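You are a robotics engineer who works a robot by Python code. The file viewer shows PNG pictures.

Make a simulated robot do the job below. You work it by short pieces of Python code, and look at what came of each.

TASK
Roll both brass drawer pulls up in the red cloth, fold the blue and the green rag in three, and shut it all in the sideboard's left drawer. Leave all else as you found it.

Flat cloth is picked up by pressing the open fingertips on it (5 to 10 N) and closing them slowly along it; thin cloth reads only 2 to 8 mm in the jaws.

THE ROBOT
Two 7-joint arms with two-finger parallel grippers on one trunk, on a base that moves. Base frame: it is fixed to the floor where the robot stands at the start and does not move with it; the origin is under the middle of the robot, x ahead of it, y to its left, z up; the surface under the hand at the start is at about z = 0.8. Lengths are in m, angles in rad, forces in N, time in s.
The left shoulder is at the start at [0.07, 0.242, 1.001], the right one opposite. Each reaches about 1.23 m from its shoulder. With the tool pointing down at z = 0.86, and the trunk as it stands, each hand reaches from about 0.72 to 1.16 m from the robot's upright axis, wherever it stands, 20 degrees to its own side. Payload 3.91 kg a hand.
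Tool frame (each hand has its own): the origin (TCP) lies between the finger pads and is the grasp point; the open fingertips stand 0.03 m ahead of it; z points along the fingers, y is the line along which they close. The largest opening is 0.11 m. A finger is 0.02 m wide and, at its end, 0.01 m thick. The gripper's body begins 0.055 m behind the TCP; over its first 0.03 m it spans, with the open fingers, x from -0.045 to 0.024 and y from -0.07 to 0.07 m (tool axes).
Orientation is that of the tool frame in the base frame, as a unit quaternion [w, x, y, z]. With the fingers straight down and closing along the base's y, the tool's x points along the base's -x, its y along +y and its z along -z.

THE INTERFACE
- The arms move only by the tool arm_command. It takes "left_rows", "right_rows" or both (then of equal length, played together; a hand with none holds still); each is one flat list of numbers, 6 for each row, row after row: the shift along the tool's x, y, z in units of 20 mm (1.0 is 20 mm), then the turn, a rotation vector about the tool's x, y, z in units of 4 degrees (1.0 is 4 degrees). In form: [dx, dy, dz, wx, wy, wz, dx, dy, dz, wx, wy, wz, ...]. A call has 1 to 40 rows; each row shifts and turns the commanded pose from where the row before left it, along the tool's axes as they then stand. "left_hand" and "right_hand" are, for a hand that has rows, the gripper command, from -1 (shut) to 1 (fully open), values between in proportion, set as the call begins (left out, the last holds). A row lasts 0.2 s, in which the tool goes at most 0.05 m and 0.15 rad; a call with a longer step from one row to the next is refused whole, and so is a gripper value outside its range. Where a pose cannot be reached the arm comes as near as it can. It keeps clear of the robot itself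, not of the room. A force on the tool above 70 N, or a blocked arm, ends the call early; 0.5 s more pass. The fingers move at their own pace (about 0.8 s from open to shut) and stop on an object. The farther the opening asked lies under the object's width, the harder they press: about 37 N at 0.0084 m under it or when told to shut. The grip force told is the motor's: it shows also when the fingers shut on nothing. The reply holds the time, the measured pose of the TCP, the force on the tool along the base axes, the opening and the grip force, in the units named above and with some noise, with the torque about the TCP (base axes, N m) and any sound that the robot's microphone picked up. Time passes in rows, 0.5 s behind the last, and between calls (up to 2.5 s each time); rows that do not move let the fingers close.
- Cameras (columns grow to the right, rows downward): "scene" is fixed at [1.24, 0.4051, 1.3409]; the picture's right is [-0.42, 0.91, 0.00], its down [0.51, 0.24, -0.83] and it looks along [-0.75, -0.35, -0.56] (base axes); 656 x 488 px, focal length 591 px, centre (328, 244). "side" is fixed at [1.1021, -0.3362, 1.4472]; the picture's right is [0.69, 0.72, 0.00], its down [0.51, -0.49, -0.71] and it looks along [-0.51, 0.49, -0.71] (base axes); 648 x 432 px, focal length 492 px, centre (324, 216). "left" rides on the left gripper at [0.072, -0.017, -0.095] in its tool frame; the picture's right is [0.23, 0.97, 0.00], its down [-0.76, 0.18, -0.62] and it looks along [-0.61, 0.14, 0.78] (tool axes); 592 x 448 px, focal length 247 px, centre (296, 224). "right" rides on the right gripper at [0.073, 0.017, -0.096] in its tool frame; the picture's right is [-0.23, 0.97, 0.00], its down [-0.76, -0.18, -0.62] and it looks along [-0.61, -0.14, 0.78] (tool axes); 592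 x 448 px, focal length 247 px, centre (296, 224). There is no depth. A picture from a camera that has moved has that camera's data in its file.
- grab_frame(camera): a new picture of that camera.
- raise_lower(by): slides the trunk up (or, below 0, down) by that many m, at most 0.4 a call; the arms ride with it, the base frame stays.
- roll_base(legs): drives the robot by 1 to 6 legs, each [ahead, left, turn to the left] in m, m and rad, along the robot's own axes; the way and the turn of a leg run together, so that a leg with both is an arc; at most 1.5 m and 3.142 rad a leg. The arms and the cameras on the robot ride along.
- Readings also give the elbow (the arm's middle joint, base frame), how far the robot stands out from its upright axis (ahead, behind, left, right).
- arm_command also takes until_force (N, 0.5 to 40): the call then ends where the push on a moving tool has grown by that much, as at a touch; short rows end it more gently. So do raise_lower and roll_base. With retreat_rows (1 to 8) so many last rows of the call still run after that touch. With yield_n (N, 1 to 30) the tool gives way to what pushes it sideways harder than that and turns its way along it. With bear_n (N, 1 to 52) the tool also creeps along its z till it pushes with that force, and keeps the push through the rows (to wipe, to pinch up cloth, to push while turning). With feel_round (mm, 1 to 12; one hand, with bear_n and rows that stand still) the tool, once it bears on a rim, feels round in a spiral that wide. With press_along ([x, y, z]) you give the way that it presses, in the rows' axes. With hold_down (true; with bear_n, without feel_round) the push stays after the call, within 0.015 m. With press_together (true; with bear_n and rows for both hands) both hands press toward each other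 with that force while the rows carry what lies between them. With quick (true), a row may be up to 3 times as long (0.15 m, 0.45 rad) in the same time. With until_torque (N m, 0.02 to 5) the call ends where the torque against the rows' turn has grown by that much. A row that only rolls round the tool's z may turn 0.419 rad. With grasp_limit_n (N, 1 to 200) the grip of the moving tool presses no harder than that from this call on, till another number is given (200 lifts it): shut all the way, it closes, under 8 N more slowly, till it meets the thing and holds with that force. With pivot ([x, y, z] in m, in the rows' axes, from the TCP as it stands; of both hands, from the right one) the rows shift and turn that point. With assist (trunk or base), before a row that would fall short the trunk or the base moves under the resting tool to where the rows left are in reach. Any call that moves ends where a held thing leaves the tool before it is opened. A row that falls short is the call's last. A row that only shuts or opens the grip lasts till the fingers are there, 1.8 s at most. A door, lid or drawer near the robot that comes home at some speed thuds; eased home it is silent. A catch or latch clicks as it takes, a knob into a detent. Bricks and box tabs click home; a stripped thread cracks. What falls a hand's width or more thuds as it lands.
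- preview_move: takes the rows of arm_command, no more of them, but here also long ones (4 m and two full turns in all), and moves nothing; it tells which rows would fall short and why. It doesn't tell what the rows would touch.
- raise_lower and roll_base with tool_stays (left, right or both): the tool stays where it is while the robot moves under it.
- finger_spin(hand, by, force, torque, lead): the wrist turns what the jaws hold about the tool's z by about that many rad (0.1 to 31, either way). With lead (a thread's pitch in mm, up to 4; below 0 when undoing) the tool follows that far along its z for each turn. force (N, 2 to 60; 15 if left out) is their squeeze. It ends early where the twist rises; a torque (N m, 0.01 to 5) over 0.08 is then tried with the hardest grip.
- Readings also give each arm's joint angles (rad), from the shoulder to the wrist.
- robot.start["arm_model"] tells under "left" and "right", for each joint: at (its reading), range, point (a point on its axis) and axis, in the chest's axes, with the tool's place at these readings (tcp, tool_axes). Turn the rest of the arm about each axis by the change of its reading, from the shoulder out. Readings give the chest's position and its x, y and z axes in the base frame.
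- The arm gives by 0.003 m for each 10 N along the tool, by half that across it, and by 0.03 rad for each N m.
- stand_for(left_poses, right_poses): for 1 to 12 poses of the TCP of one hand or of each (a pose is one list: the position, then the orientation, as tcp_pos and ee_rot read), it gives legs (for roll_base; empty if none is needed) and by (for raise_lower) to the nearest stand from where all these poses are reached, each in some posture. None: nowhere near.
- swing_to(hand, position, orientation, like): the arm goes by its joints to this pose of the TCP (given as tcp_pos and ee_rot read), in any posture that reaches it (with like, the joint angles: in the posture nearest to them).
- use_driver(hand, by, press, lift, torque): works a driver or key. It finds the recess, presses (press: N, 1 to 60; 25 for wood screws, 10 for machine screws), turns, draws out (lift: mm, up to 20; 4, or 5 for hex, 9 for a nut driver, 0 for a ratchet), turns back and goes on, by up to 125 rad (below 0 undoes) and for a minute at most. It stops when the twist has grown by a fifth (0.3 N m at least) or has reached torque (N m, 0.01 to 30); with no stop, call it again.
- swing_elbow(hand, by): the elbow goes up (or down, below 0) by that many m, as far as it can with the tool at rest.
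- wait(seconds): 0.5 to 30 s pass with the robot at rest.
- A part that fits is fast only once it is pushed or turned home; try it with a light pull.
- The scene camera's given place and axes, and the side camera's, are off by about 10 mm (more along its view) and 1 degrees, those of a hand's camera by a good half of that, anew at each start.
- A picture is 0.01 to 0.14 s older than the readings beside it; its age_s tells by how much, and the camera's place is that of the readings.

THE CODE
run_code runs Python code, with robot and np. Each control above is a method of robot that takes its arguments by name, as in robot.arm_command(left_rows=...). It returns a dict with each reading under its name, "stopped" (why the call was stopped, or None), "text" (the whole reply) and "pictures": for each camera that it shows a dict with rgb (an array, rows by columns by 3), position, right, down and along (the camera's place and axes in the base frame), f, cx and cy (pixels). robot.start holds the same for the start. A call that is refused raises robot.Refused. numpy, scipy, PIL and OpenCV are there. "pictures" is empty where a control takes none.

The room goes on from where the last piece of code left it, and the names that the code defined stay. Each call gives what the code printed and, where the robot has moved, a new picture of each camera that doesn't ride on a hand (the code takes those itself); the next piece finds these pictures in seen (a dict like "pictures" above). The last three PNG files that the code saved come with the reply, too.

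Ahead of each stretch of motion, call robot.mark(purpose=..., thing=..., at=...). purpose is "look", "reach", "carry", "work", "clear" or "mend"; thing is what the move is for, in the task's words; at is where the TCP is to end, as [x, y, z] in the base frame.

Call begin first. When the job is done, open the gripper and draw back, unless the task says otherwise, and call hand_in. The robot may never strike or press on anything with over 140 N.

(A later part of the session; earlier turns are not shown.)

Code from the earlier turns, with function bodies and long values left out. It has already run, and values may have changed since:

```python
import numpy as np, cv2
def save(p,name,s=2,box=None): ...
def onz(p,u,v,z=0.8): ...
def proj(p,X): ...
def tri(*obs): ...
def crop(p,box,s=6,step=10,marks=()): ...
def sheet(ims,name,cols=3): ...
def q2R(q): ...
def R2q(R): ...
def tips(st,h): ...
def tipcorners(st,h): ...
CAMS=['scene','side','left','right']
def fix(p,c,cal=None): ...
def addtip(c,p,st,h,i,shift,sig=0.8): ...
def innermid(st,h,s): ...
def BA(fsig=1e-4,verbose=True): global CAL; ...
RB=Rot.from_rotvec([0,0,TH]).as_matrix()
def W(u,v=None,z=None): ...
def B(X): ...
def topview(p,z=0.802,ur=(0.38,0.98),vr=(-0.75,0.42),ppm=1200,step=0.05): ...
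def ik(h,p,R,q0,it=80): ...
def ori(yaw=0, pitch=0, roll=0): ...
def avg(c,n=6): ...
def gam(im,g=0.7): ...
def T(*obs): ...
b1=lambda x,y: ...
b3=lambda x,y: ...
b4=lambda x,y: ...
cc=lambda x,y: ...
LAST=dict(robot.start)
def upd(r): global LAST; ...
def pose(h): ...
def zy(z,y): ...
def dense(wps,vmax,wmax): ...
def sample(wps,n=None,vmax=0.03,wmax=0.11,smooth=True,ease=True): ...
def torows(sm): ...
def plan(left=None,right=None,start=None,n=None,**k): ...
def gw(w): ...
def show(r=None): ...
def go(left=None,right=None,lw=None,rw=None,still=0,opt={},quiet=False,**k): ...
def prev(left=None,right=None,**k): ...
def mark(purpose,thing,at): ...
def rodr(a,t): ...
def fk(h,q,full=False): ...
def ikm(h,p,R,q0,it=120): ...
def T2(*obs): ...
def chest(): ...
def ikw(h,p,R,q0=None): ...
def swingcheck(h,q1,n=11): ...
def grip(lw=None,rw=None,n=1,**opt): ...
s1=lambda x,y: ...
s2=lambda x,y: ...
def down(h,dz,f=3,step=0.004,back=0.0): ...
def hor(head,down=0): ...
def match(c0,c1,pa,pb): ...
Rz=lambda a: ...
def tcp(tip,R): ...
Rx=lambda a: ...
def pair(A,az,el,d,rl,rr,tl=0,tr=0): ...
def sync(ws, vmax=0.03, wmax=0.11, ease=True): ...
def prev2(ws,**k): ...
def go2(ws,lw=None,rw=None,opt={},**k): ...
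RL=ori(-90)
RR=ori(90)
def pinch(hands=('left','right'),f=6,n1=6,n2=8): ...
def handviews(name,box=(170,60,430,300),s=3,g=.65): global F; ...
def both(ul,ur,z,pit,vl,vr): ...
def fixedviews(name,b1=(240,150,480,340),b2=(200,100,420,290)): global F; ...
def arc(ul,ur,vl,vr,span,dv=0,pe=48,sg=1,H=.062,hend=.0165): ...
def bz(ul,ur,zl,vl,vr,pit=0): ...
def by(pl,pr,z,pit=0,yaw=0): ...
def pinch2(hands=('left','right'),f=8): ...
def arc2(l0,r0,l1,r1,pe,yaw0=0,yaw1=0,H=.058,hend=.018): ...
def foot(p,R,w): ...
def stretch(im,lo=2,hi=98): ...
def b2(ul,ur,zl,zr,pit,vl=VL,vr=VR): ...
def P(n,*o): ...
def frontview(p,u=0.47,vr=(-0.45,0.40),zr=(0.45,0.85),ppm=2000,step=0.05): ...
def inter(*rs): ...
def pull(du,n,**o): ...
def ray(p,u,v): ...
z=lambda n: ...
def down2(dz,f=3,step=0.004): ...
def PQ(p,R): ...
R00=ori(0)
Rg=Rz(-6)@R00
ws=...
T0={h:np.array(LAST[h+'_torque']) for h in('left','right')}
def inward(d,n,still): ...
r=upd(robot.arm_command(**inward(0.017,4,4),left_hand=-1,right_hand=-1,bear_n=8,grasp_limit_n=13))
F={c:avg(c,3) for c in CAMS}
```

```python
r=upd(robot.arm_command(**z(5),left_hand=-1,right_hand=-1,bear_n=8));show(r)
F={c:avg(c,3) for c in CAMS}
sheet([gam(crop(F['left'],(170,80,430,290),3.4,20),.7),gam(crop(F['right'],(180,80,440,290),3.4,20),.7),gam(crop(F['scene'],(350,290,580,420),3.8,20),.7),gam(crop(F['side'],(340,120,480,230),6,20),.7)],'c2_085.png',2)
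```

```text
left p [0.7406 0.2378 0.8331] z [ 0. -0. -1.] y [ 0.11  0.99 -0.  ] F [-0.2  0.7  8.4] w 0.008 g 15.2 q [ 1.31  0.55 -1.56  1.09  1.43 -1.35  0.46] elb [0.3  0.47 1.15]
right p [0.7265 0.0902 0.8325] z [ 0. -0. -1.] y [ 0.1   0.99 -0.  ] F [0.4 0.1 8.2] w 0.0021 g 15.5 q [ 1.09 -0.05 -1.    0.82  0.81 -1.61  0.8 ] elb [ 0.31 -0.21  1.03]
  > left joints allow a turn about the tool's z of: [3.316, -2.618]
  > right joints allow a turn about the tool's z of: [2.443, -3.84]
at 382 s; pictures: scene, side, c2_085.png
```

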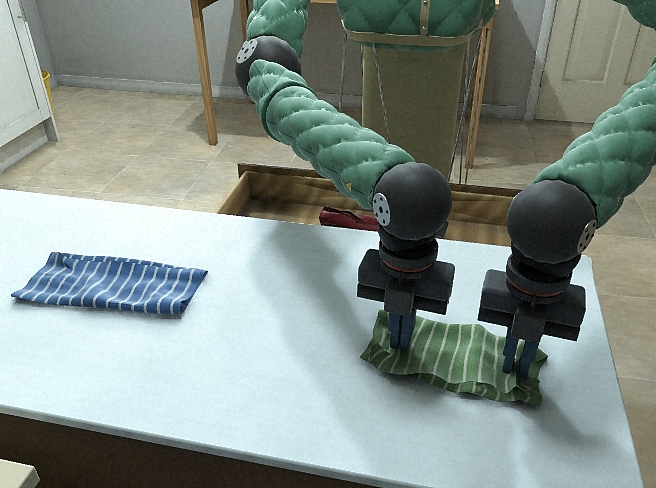

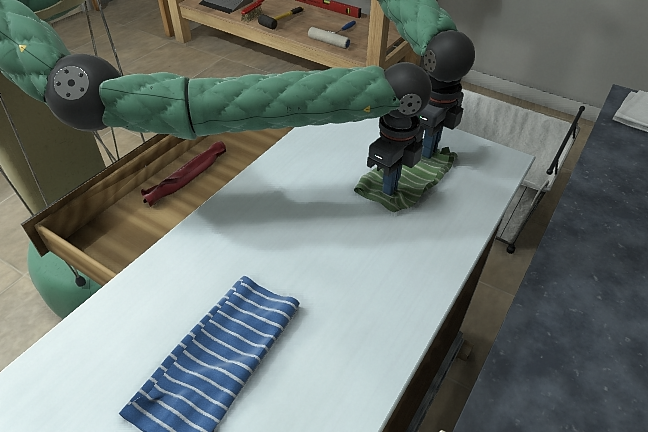

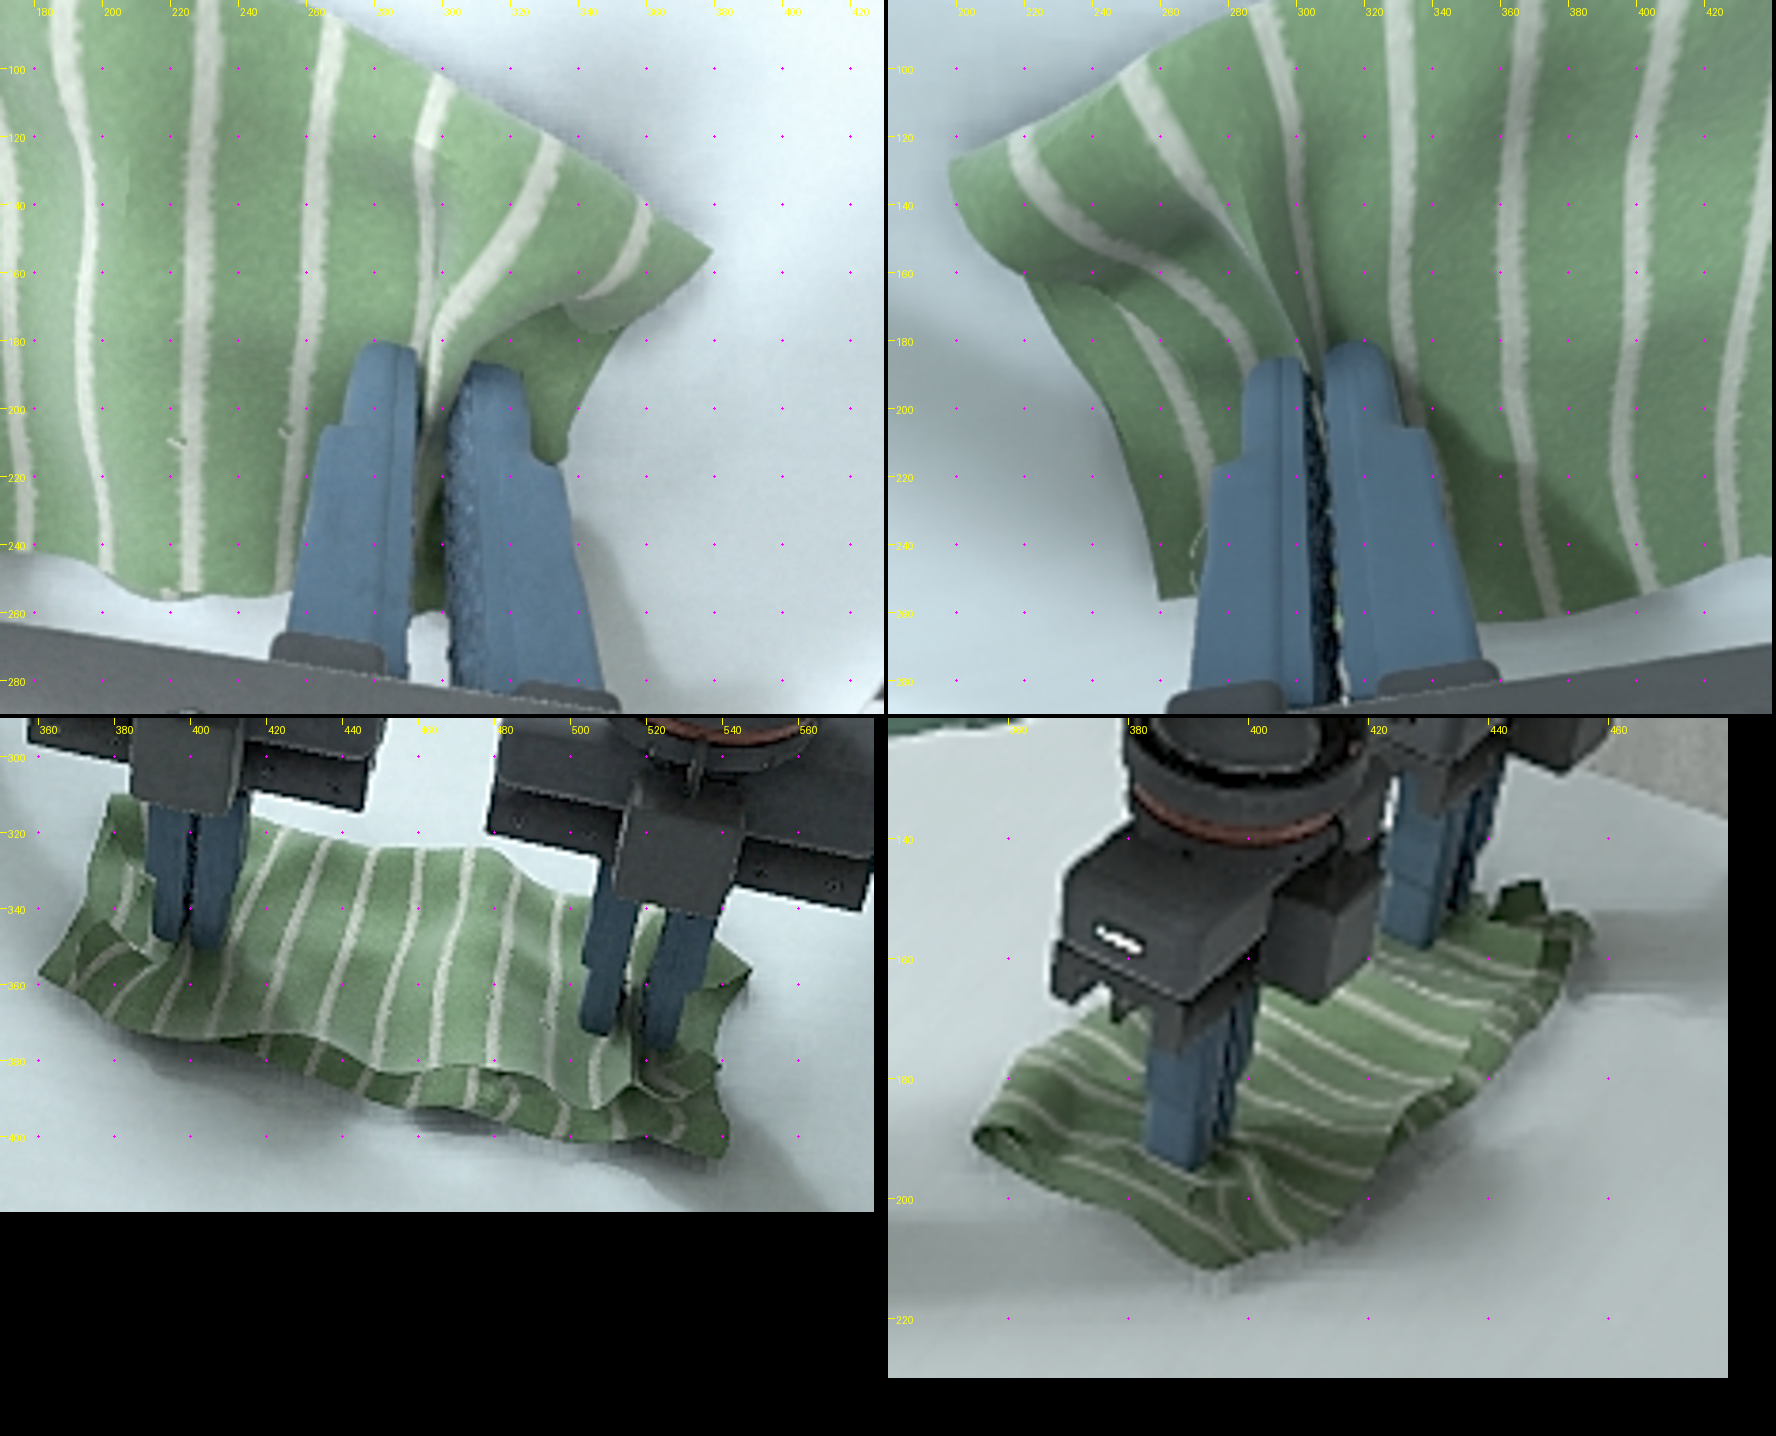

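```python
mark('carry','green rag',(0.365,0.235,0.716))
def tilt(yaw,a): return Rz(yaw)@ori(0,0,-a),Rz(yaw)@ori(0,0,a)
Ra,Rb=tilt(-6,8)
r=go2([(tcp((0.7403,0.236,0.824),Ra),tcp((0.7267,0.092,0.824),Rb))],vmax=.008,opt=dict(grasp_limit_n=22))
F={c:avg(c,3) for c in CAMS}
sheet([gam(crop(F['left'],(170,80,430,290),3.4,20),.7),gam(crop(F['right'],(180,80,440,290),3.4,20),.7),gam(crop(F['scene'],(350,290,580,420),3.8,20),.7),gam(crop(F['side'],(340,120,480,230),6,20),.7)],'c2_086.png',2)
```

```text
rows 3
left p [0.7403 0.2409 0.8508] z [-0.01 -0.13 -0.99] y [ 0.1   0.99 -0.13] F [-0.1  0.7  0. ] w 0.0032 g 23.4 q [ 1.3   0.58 -1.49  1.1   1.51 -1.34  0.42] elb [0.29 0.48 1.14]
right p [0.7265 0.0872 0.8503] z [ 0.01  0.14 -0.99] y [0.11 0.98 0.14] F [-0.2  0.2  0.3] w 0.0021 g 22.4 q [ 1.05 -0.   -0.93  0.91  0.87 -1.58  0.79] elb [ 0.31 -0.24  1.02]
  > left joints allow a turn about the tool's z of: [3.316, -2.618]
  > right joints allow a turn about the tool's z of: [2.443, -3.84]
at 384 s; pictures: scene, side, c2_086.png
```

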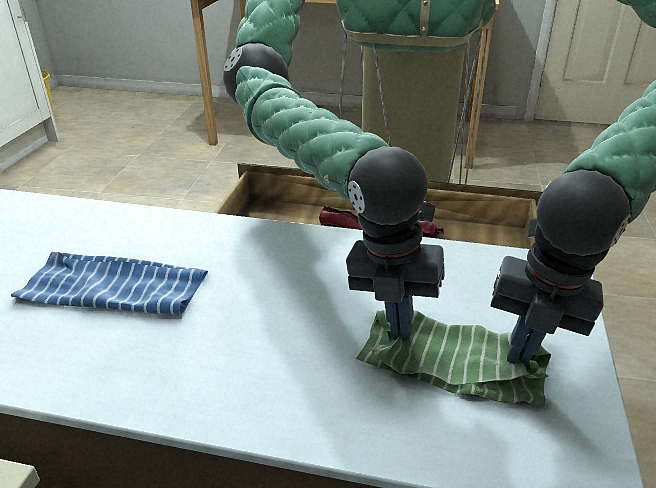

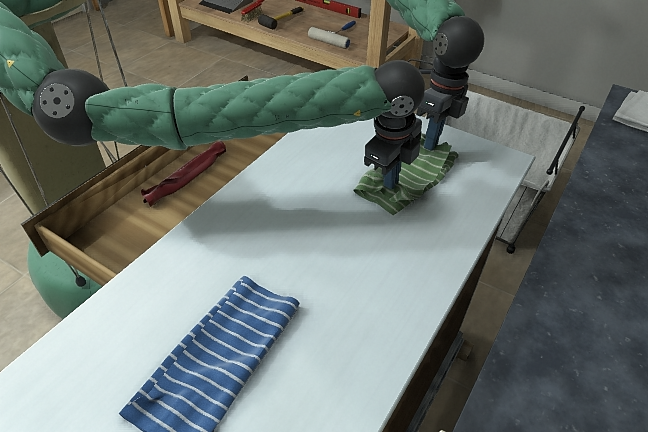

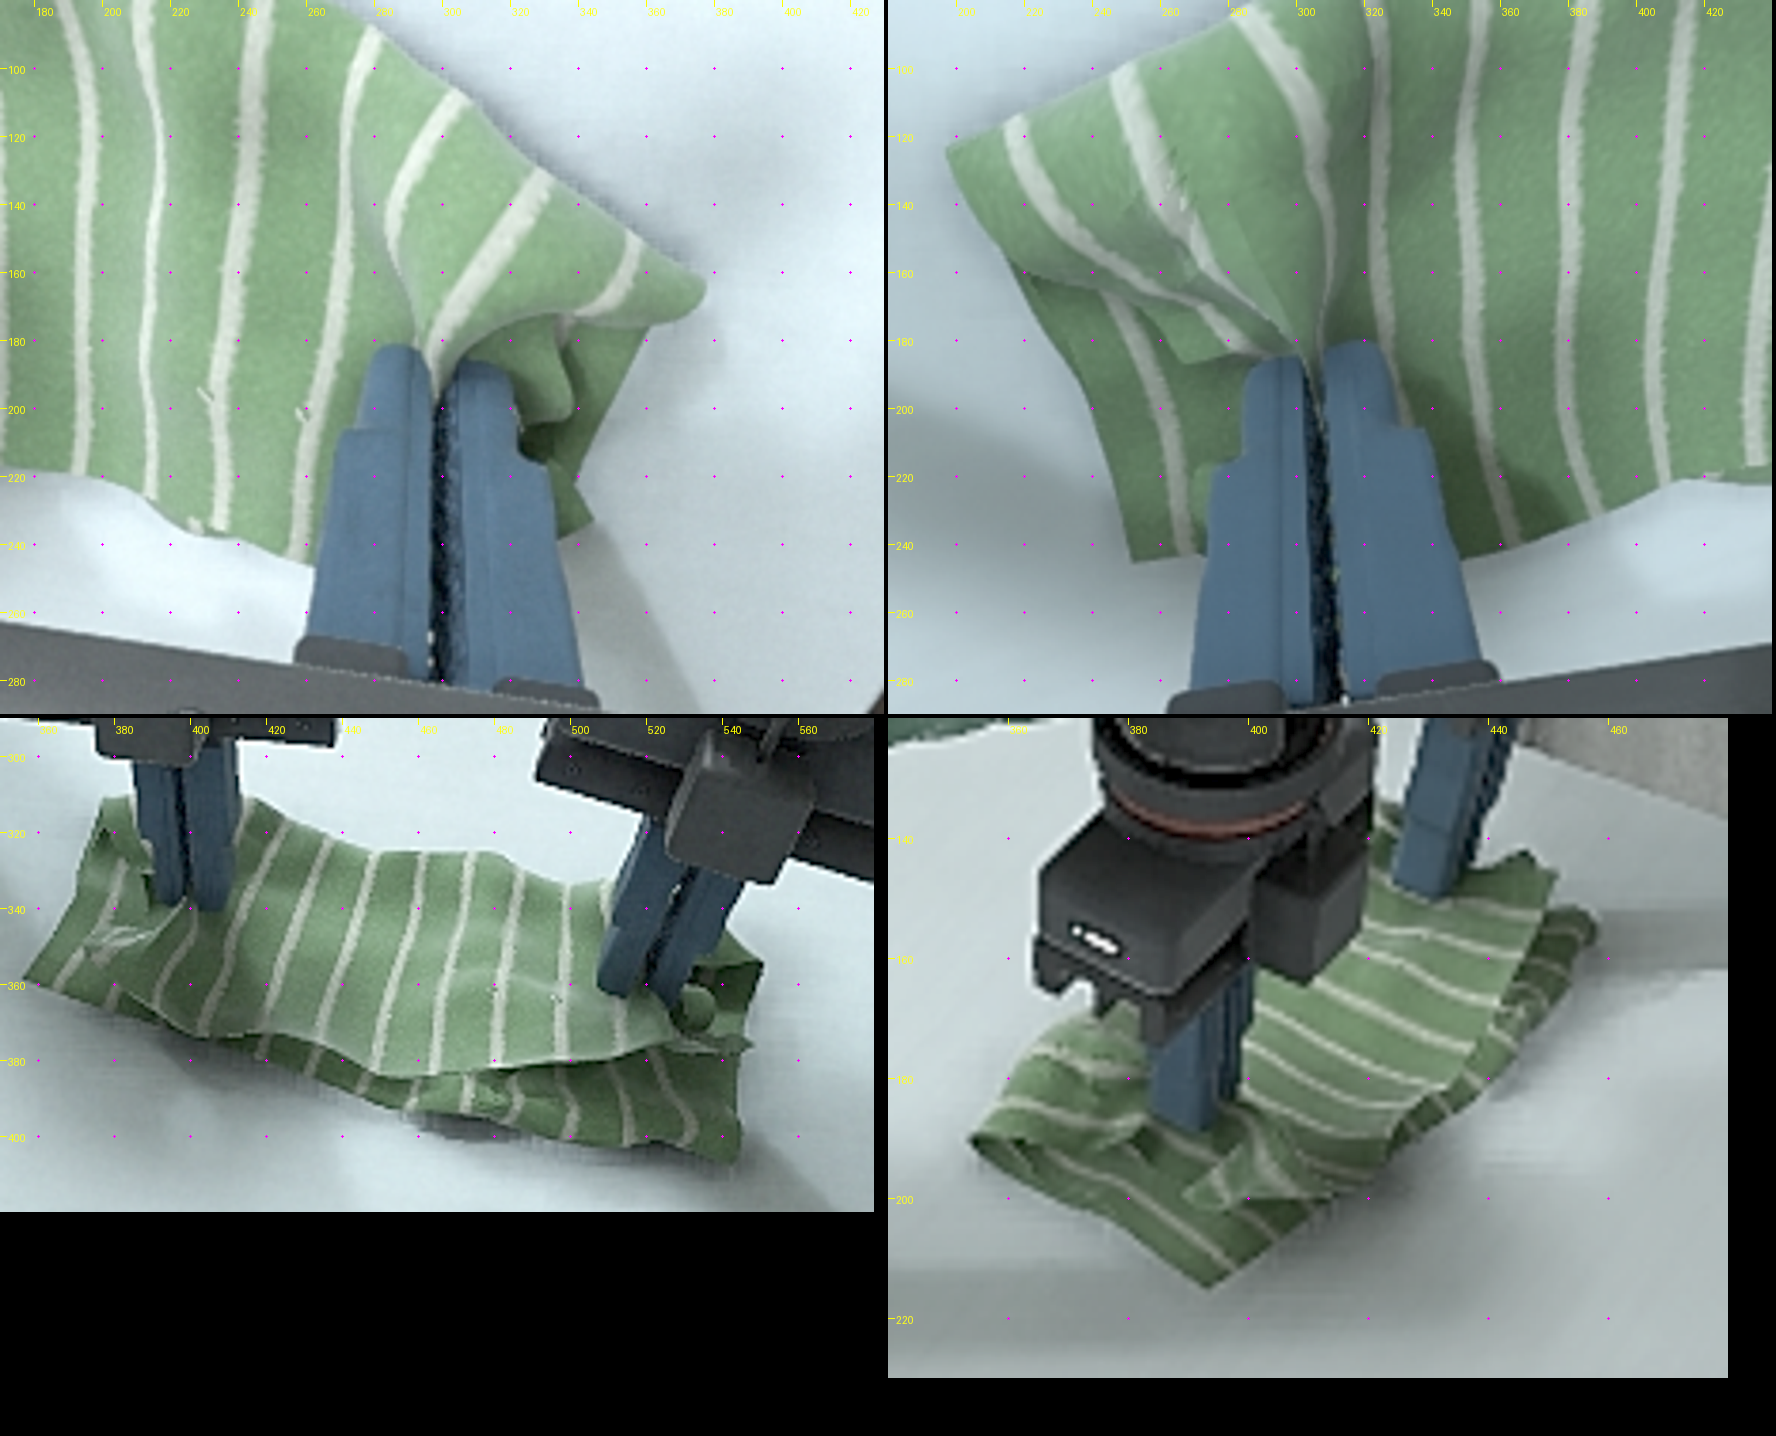

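```python
mark('mend','green rag',(0.742,0.256,0.834))
Ra,Rb=tilt(-6,5)
r=go2([(tcp((0.7405,0.238,0.8065),Ra),tcp((0.7265,0.090,0.8065),Rb))],vmax=.008)
r=upd(robot.arm_command(**z(3),bear_n=3.5))
for w in (0.014,0.026,0.038):
    r=upd(robot.arm_command(**inward(-0.0058,2,0),left_hand=gw(w),right_hand=gw(w),bear_n=3.5,grasp_limit_n=200))
show(r)
F={c:avg(c,3) for c in CAMS}
sheet([gam(crop(F['left'],(170,80,430,290),3.4,20),.7),gam(crop(F['right'],(180,80,440,290),3.4,20),.7),gam(crop(F['scene'],(340,290,580,420),3.6,20),.7),gam(crop(F['side'],(340,120,480,230),6,20),.7)],'c2_087.png',2)
```

```text
rows 3
left p [0.7413 0.2405 0.8368] z [-0.01 -0.09 -1.  ] y [ 0.11  0.99 -0.09] F [-0.3  0.4  2.1] w 0.0032 g 22.4 q [ 1.29  0.56 -1.51  1.09  1.48 -1.34  0.42] elb [0.29 0.48 1.14]
right p [0.7261 0.0875 0.8362] z [ 0.01  0.09 -1.  ] y [0.11 0.99 0.09] F [-0.4  0.2  0.5] w 0.0021 g 21.9 q [ 1.06 -0.02 -0.95  0.88  0.84 -1.58  0.79] elb [ 0.31 -0.23  1.02]
  > left joints allow a turn about the tool's z of: [3.316, -2.618]
  > right joints allow a turn about the tool's z of: [2.443, -3.84]
left p [0.7426 0.2571 0.8342] z [-0.01 -0.09 -1.  ] y [ 0.11  0.99 -0.09] F [-1.1 -1.1  3.1] w 0.0381 g 0.1 q [ 1.28  0.57 -1.5   1.07  1.48 -1.34  0.39] elb [0.29 0.48 1.14]
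right p [0.7248 0.0712 0.8347] z [ 0.02  0.09 -1.  ] y [0.1  0.99 0.09] F [0.7 2.8 5. ] w 0.0371 g 0.2 q [ 1.04  0.01 -0.95  0.92  0.84 -1.58  0.79] elb [ 0.31 -0.24  1.02]
  > left joints allow a turn about the tool's z of: [3.316, -2.618]
  > right joints allow a turn about the tool's z of: [2.443, -3.84]
at 388 s; pictures: scene, side, c2_087.png
```

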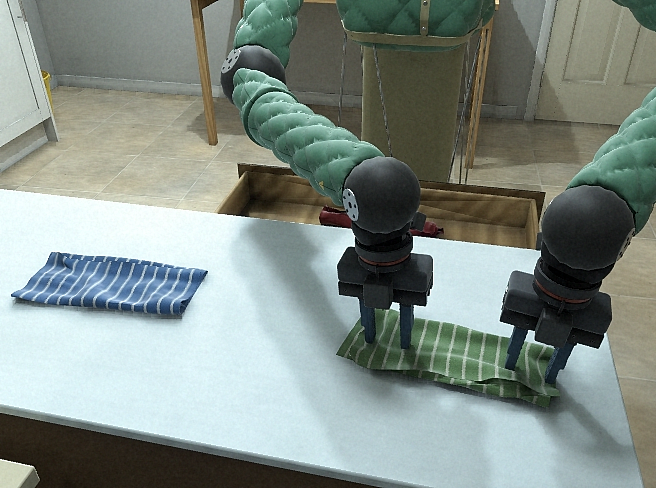

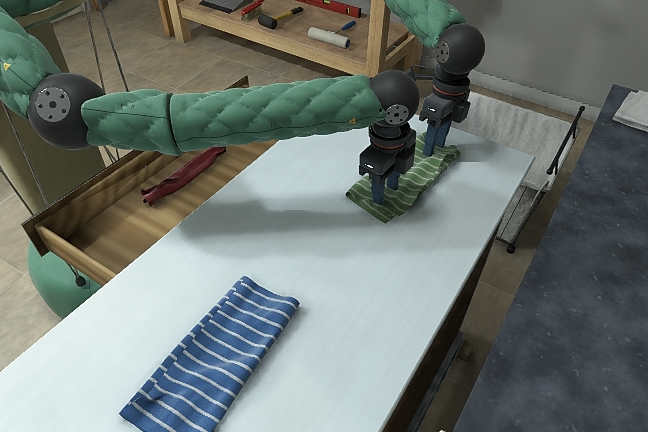

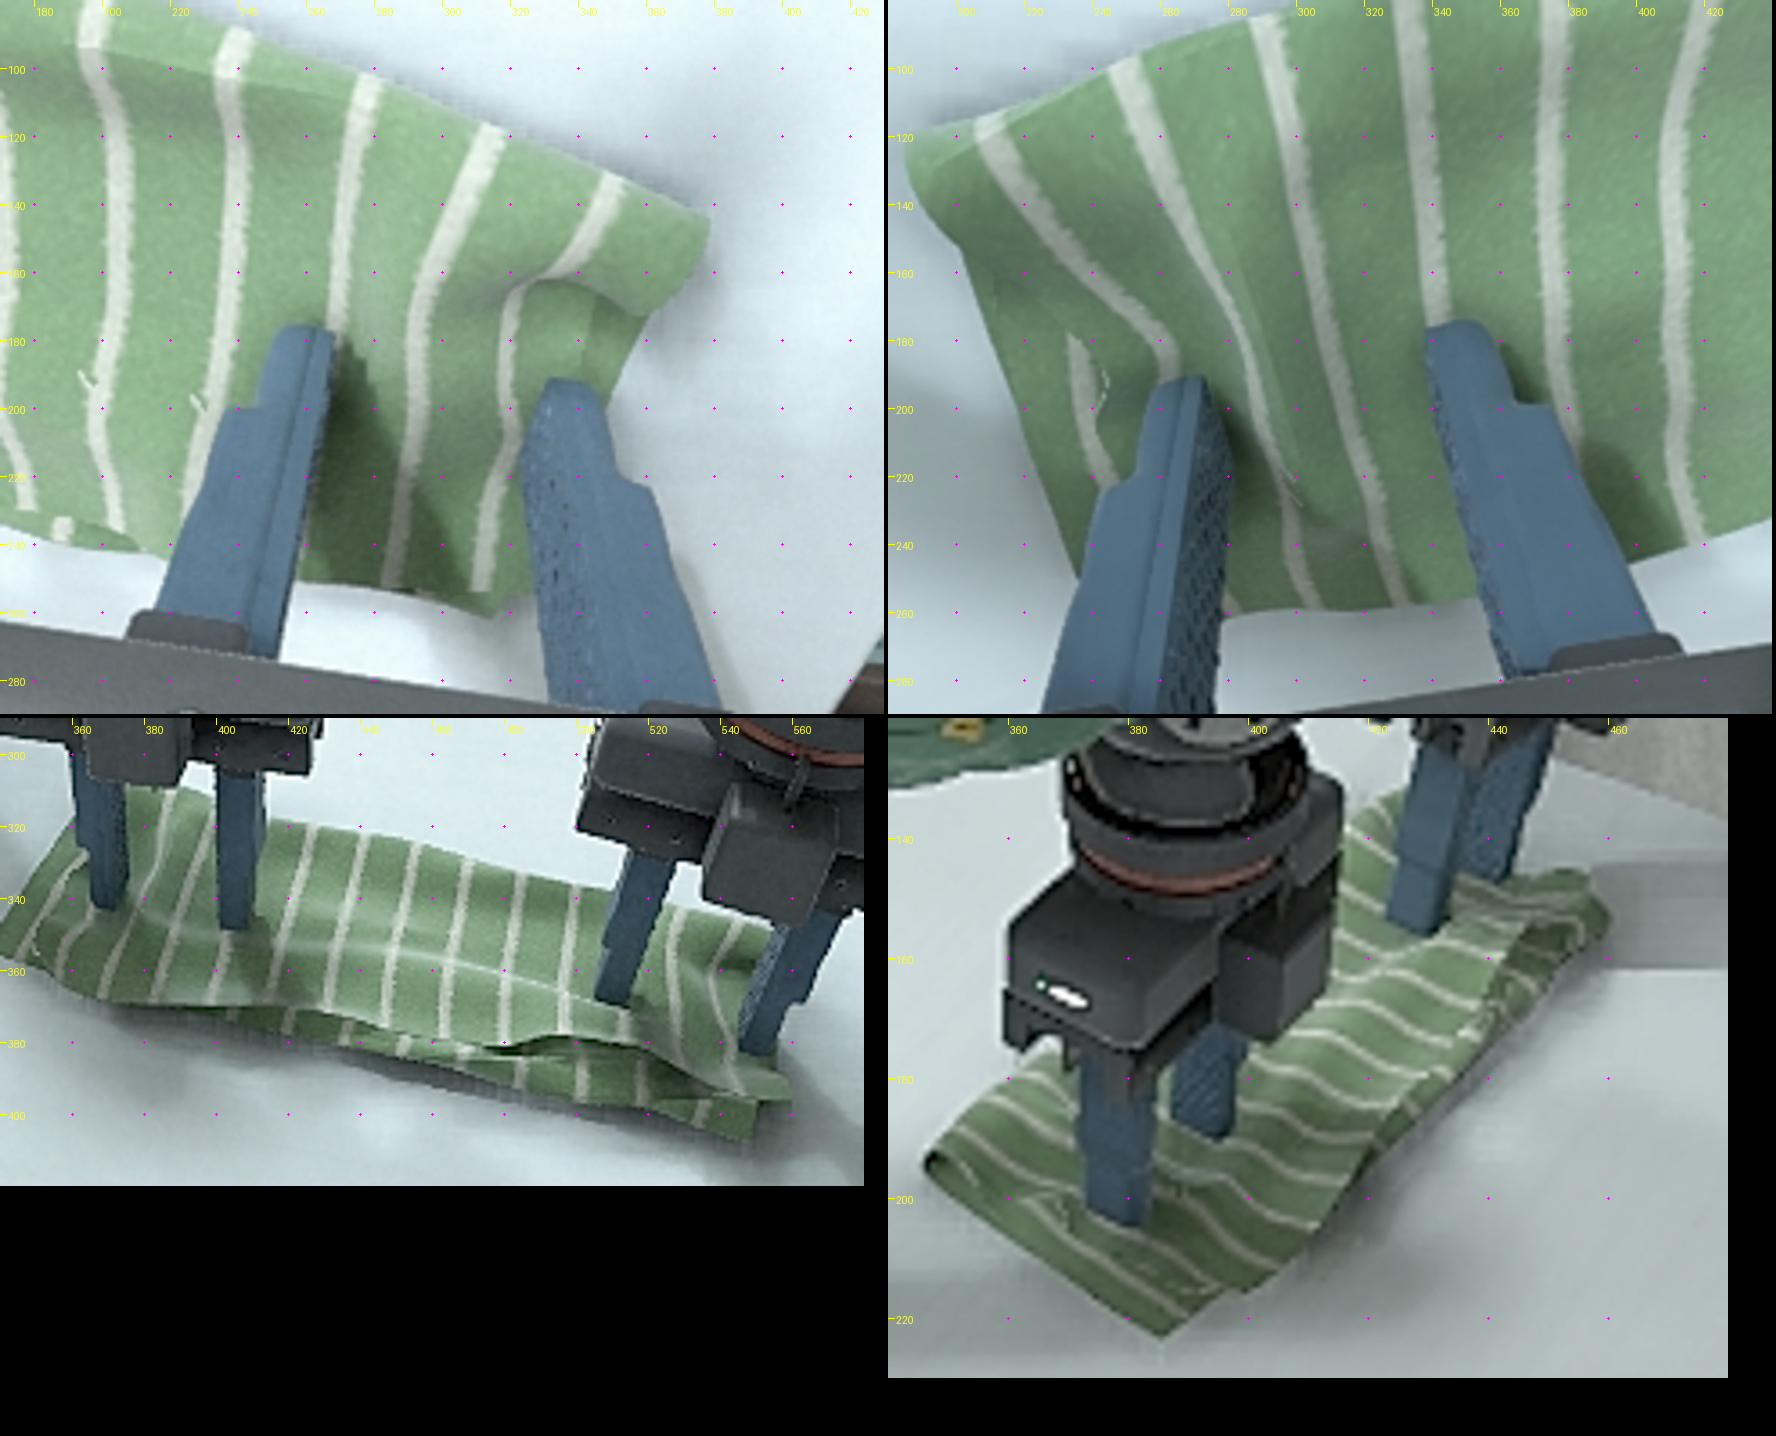

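```python
F={c:avg(c,6) for c in CAMS}
sheet([topview(F['scene'],0.804,(0.63,0.83),(-0.02,0.33),2600,0.02),topview(F['side'],0.804,(0.63,0.83),(-0.02,0.33),2600,0.02),topview(F['left'],0.804,(0.63,0.83),(-0.02,0.33),2600,0.02),topview(F['right'],0.804,(0.63,0.83),(-0.02,0.33),2600,0.02)],'c2_088.png',2)
```

```text
at 388 s; pictures: c2_088.png
```

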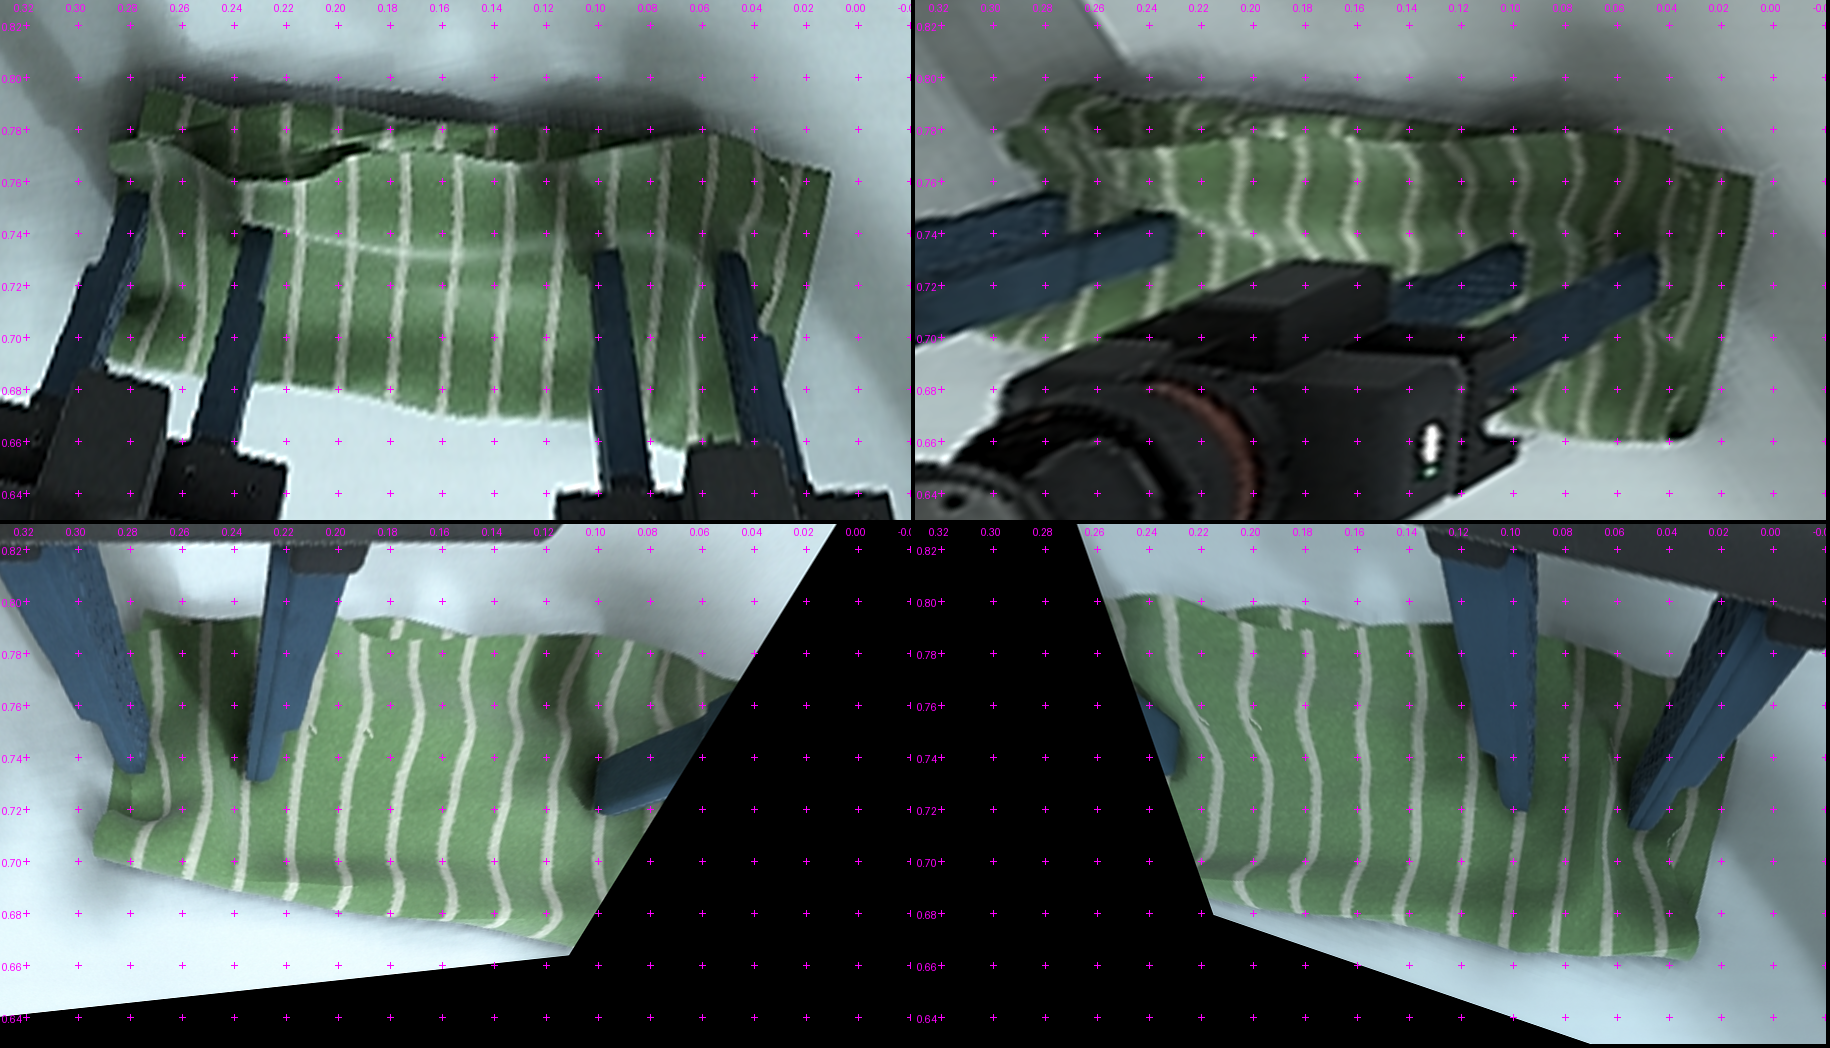

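```python
r=go2([(tcp((0.741,0.252,0.812),Rz(-6)@ori(0,0,-3)),tcp((0.722,0.073,0.813),Rz(-6)@ori(0,0,3))),(tcp((0.739,0.246,0.807),Rg),tcp((0.719,0.072,0.807),Rg))],vmax=.005,wmax=.03)
F={c:avg(c,3) for c in CAMS}
A=[topview(F[c],0.804,(0.56,0.83),(-0.02,0.33),2200,0.02) for c in('scene','side')]
mark('carry','green rag',(0.474,0.235,0.833))
def slide(l,r_,n,f=3,still=0):
    # level rows from the measured poses to (u,v,yaw) of each hand, keeping a push f
    a={}
    for h,t in(('left',l),('right',r_)):
        p,R=pose(h);y0=np.degrees(np.arctan2(-R[0,1],R[1,1]));R1=Rz(t[2]-y0)@R
        w=np.ones(n)
        if n>4: w[0]=.5;w[-1]=.5
        s=np.r_[0,np.cumsum(w)]/w.sum()
        sm=[(p+k*(np.array([t[0],t[1],p[2]])-p),Rz(k*(t[2]-y0))@R) for k in s]
        a[h+'_rows']=torows(sm)+[0.]*6*still
    r=upd(robot.arm_command(**a,bear_n=f));show(r);return r
r=upd(robot.arm_command(**z(4),bear_n=3))
r=slide((0.672,0.243,-4),(0.659,0.069,-4),8)
F={c:avg(c,3) for c in CAMS}
sheet(A+[topview(F[c],0.804,(0.56,0.83),(-0.02,0.33),2200,0.02) for c in('scene','side')],'c2_089.png',2)
```

```text
rows 5
left p [0.7397 0.2473 0.8355] z [-0. -0. -1.] y [ 0.1   0.99 -0.  ] F [-0.3  0.6  0.4] w 0.0381 g 0.1 q [ 1.3   0.56 -1.54  1.1   1.41 -1.36  0.46] elb [0.29 0.48 1.14]
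right p [0.7193 0.0708 0.8348] z [-0.01  0.01 -1.  ] y [0.1  0.99 0.  ] F [ 0.3 -0.2 -0.3] w 0.0374 g 0.0 q [ 1.06 -0.   -0.97  0.9   0.81 -1.64  0.8 ] elb [ 0.31 -0.23  1.02]
  > left joints allow a turn about the tool's z of: [3.316, -2.618]
  > right joints allow a turn about the tool's z of: [2.443, -3.84]
left p [0.6722 0.2429 0.8326] z [-0. -0. -1.] y [ 0.07  1.   -0.  ] F [0.9 0.7 3.8] w 0.0381 g 0.1 q [ 1.27  0.67 -1.53  1.34  1.36 -1.37  0.62] elb [0.26 0.53 1.14]
right p [0.6596 0.0691 0.8328] z [-0.01  0.   -1.  ] y [0.07 1.   0.  ] F [1.5 0.2 3.9] w 0.0374 g 0.0 q [ 0.98  0.07 -0.98  1.13  0.8  -1.72  0.87] elb [ 0.29 -0.27  0.98]
  > left joints allow a turn about the tool's z of: [3.491, -2.443]
  > right joints allow a turn about the tool's z of: [2.443, -4.014]
at 393 s; pictures: scene, side, c2_089.png
```

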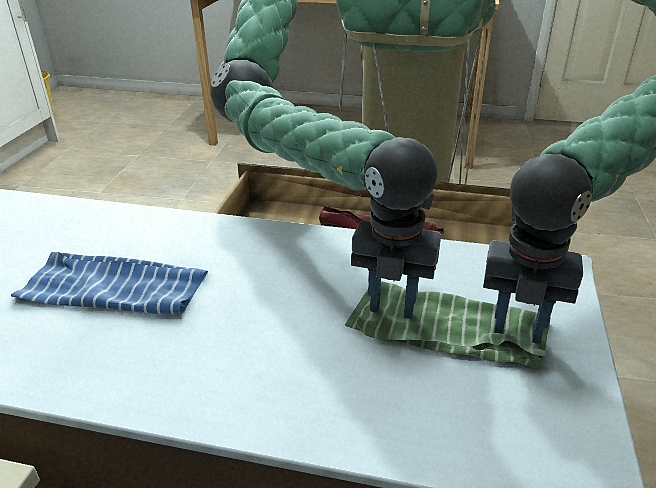

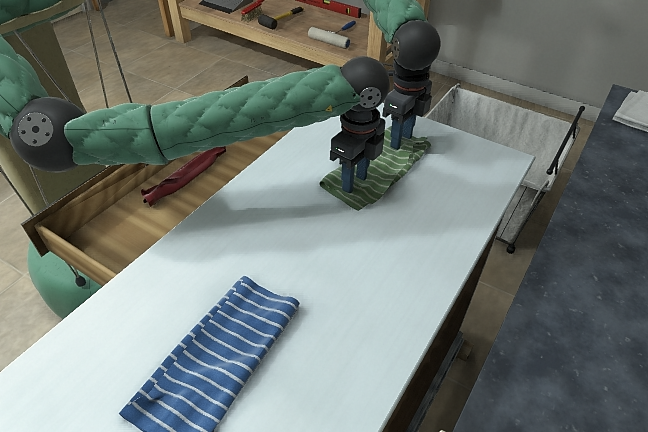

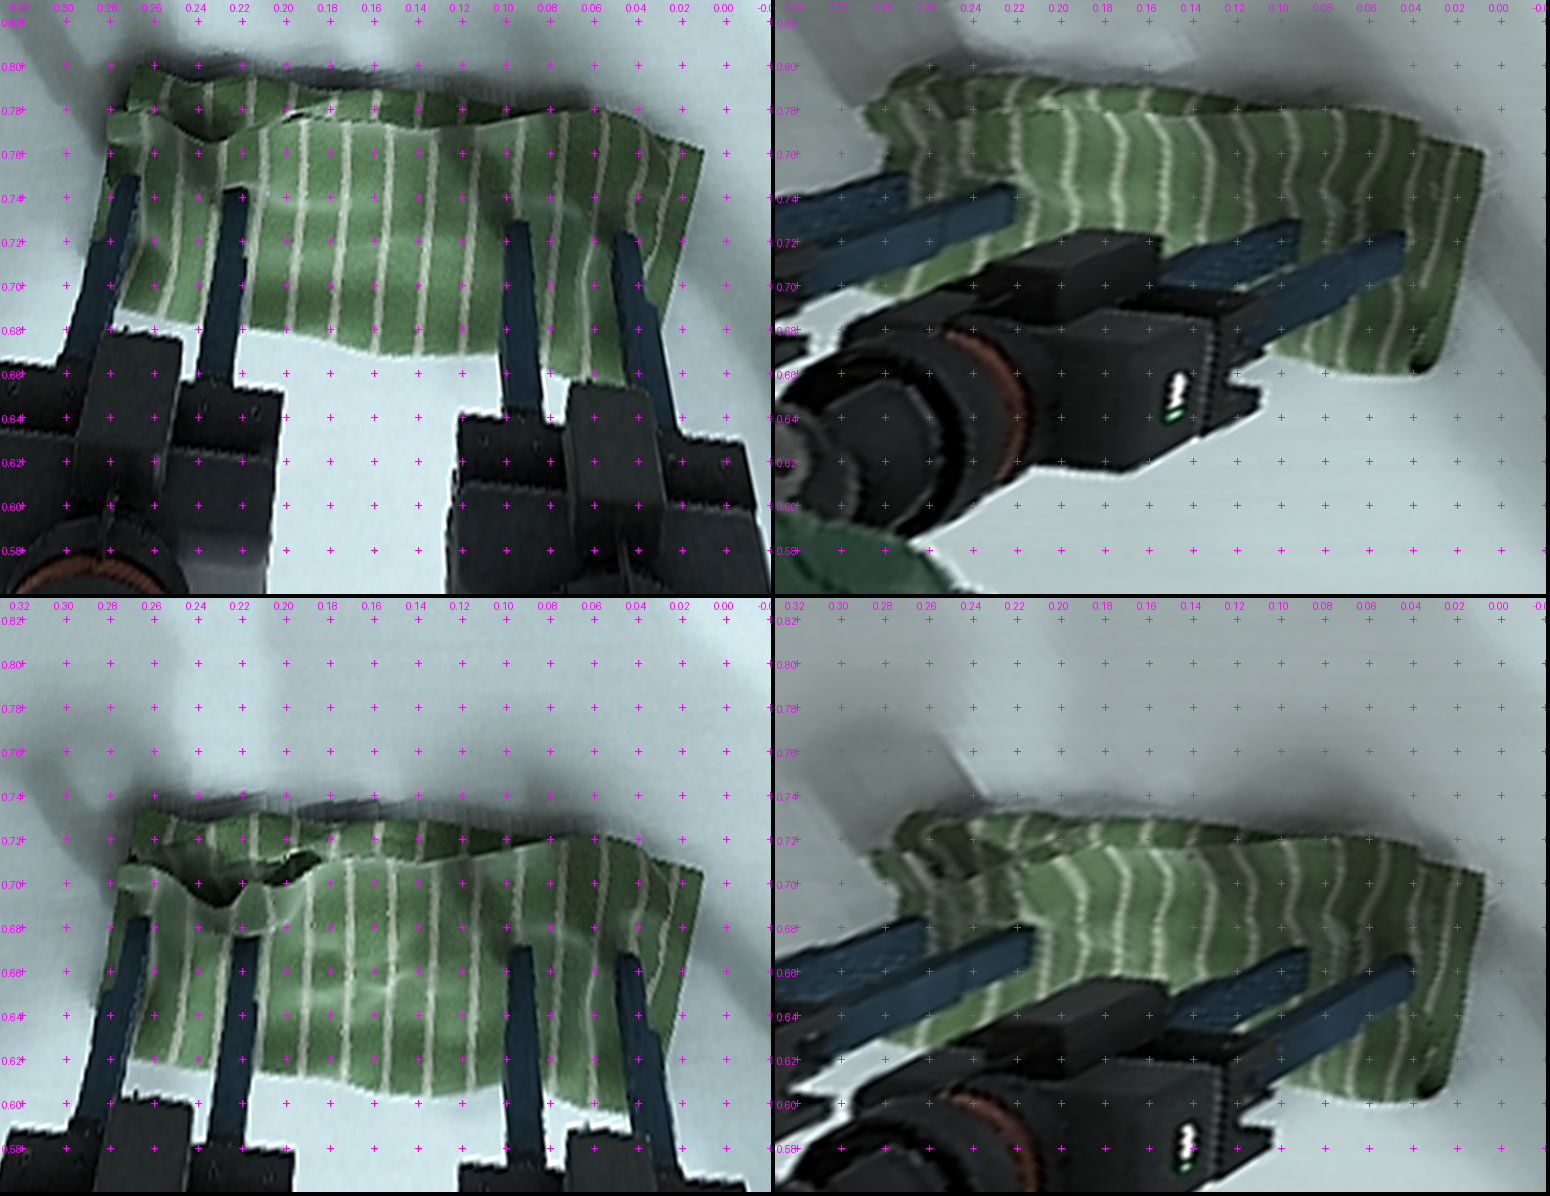

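```python
r=slide((0.468,0.241,3),(0.476,0.067,3),18)
F={c:avg(c,4) for c in CAMS}
sheet([topview(F[c],0.803,(0.38,0.58),(-0.02,0.33),2600,0.02) for c in CAMS],'c2_090.png',2)
```

```text
left p [0.4679 0.2404 0.8326] z [ 0.01 -0.   -1.  ] y [-0.05  1.   -0.  ] F [ 1.2 -0.2  5. ] w 0.0381 g 0.1 q [ 1.16  0.93 -1.51  1.89  1.23 -1.39  1.05] elb [0.16 0.63 1.13]
right p [0.4744 0.067  0.8326] z [-0.01  0.   -1.  ] y [-0.05  1.    0.  ] F [1.8 0.6 4.4] w 0.0374 g 0.0 q [ 0.78  0.21 -1.01  1.66  0.78 -1.88  1.03] elb [ 0.21 -0.35  0.9 ]
  > left joints allow a turn about the tool's z of: [4.014, -1.92]
  > right joints allow a turn about the tool's z of: [2.094, -4.189]
at 397 s; pictures: scene, side, c2_090.png
```

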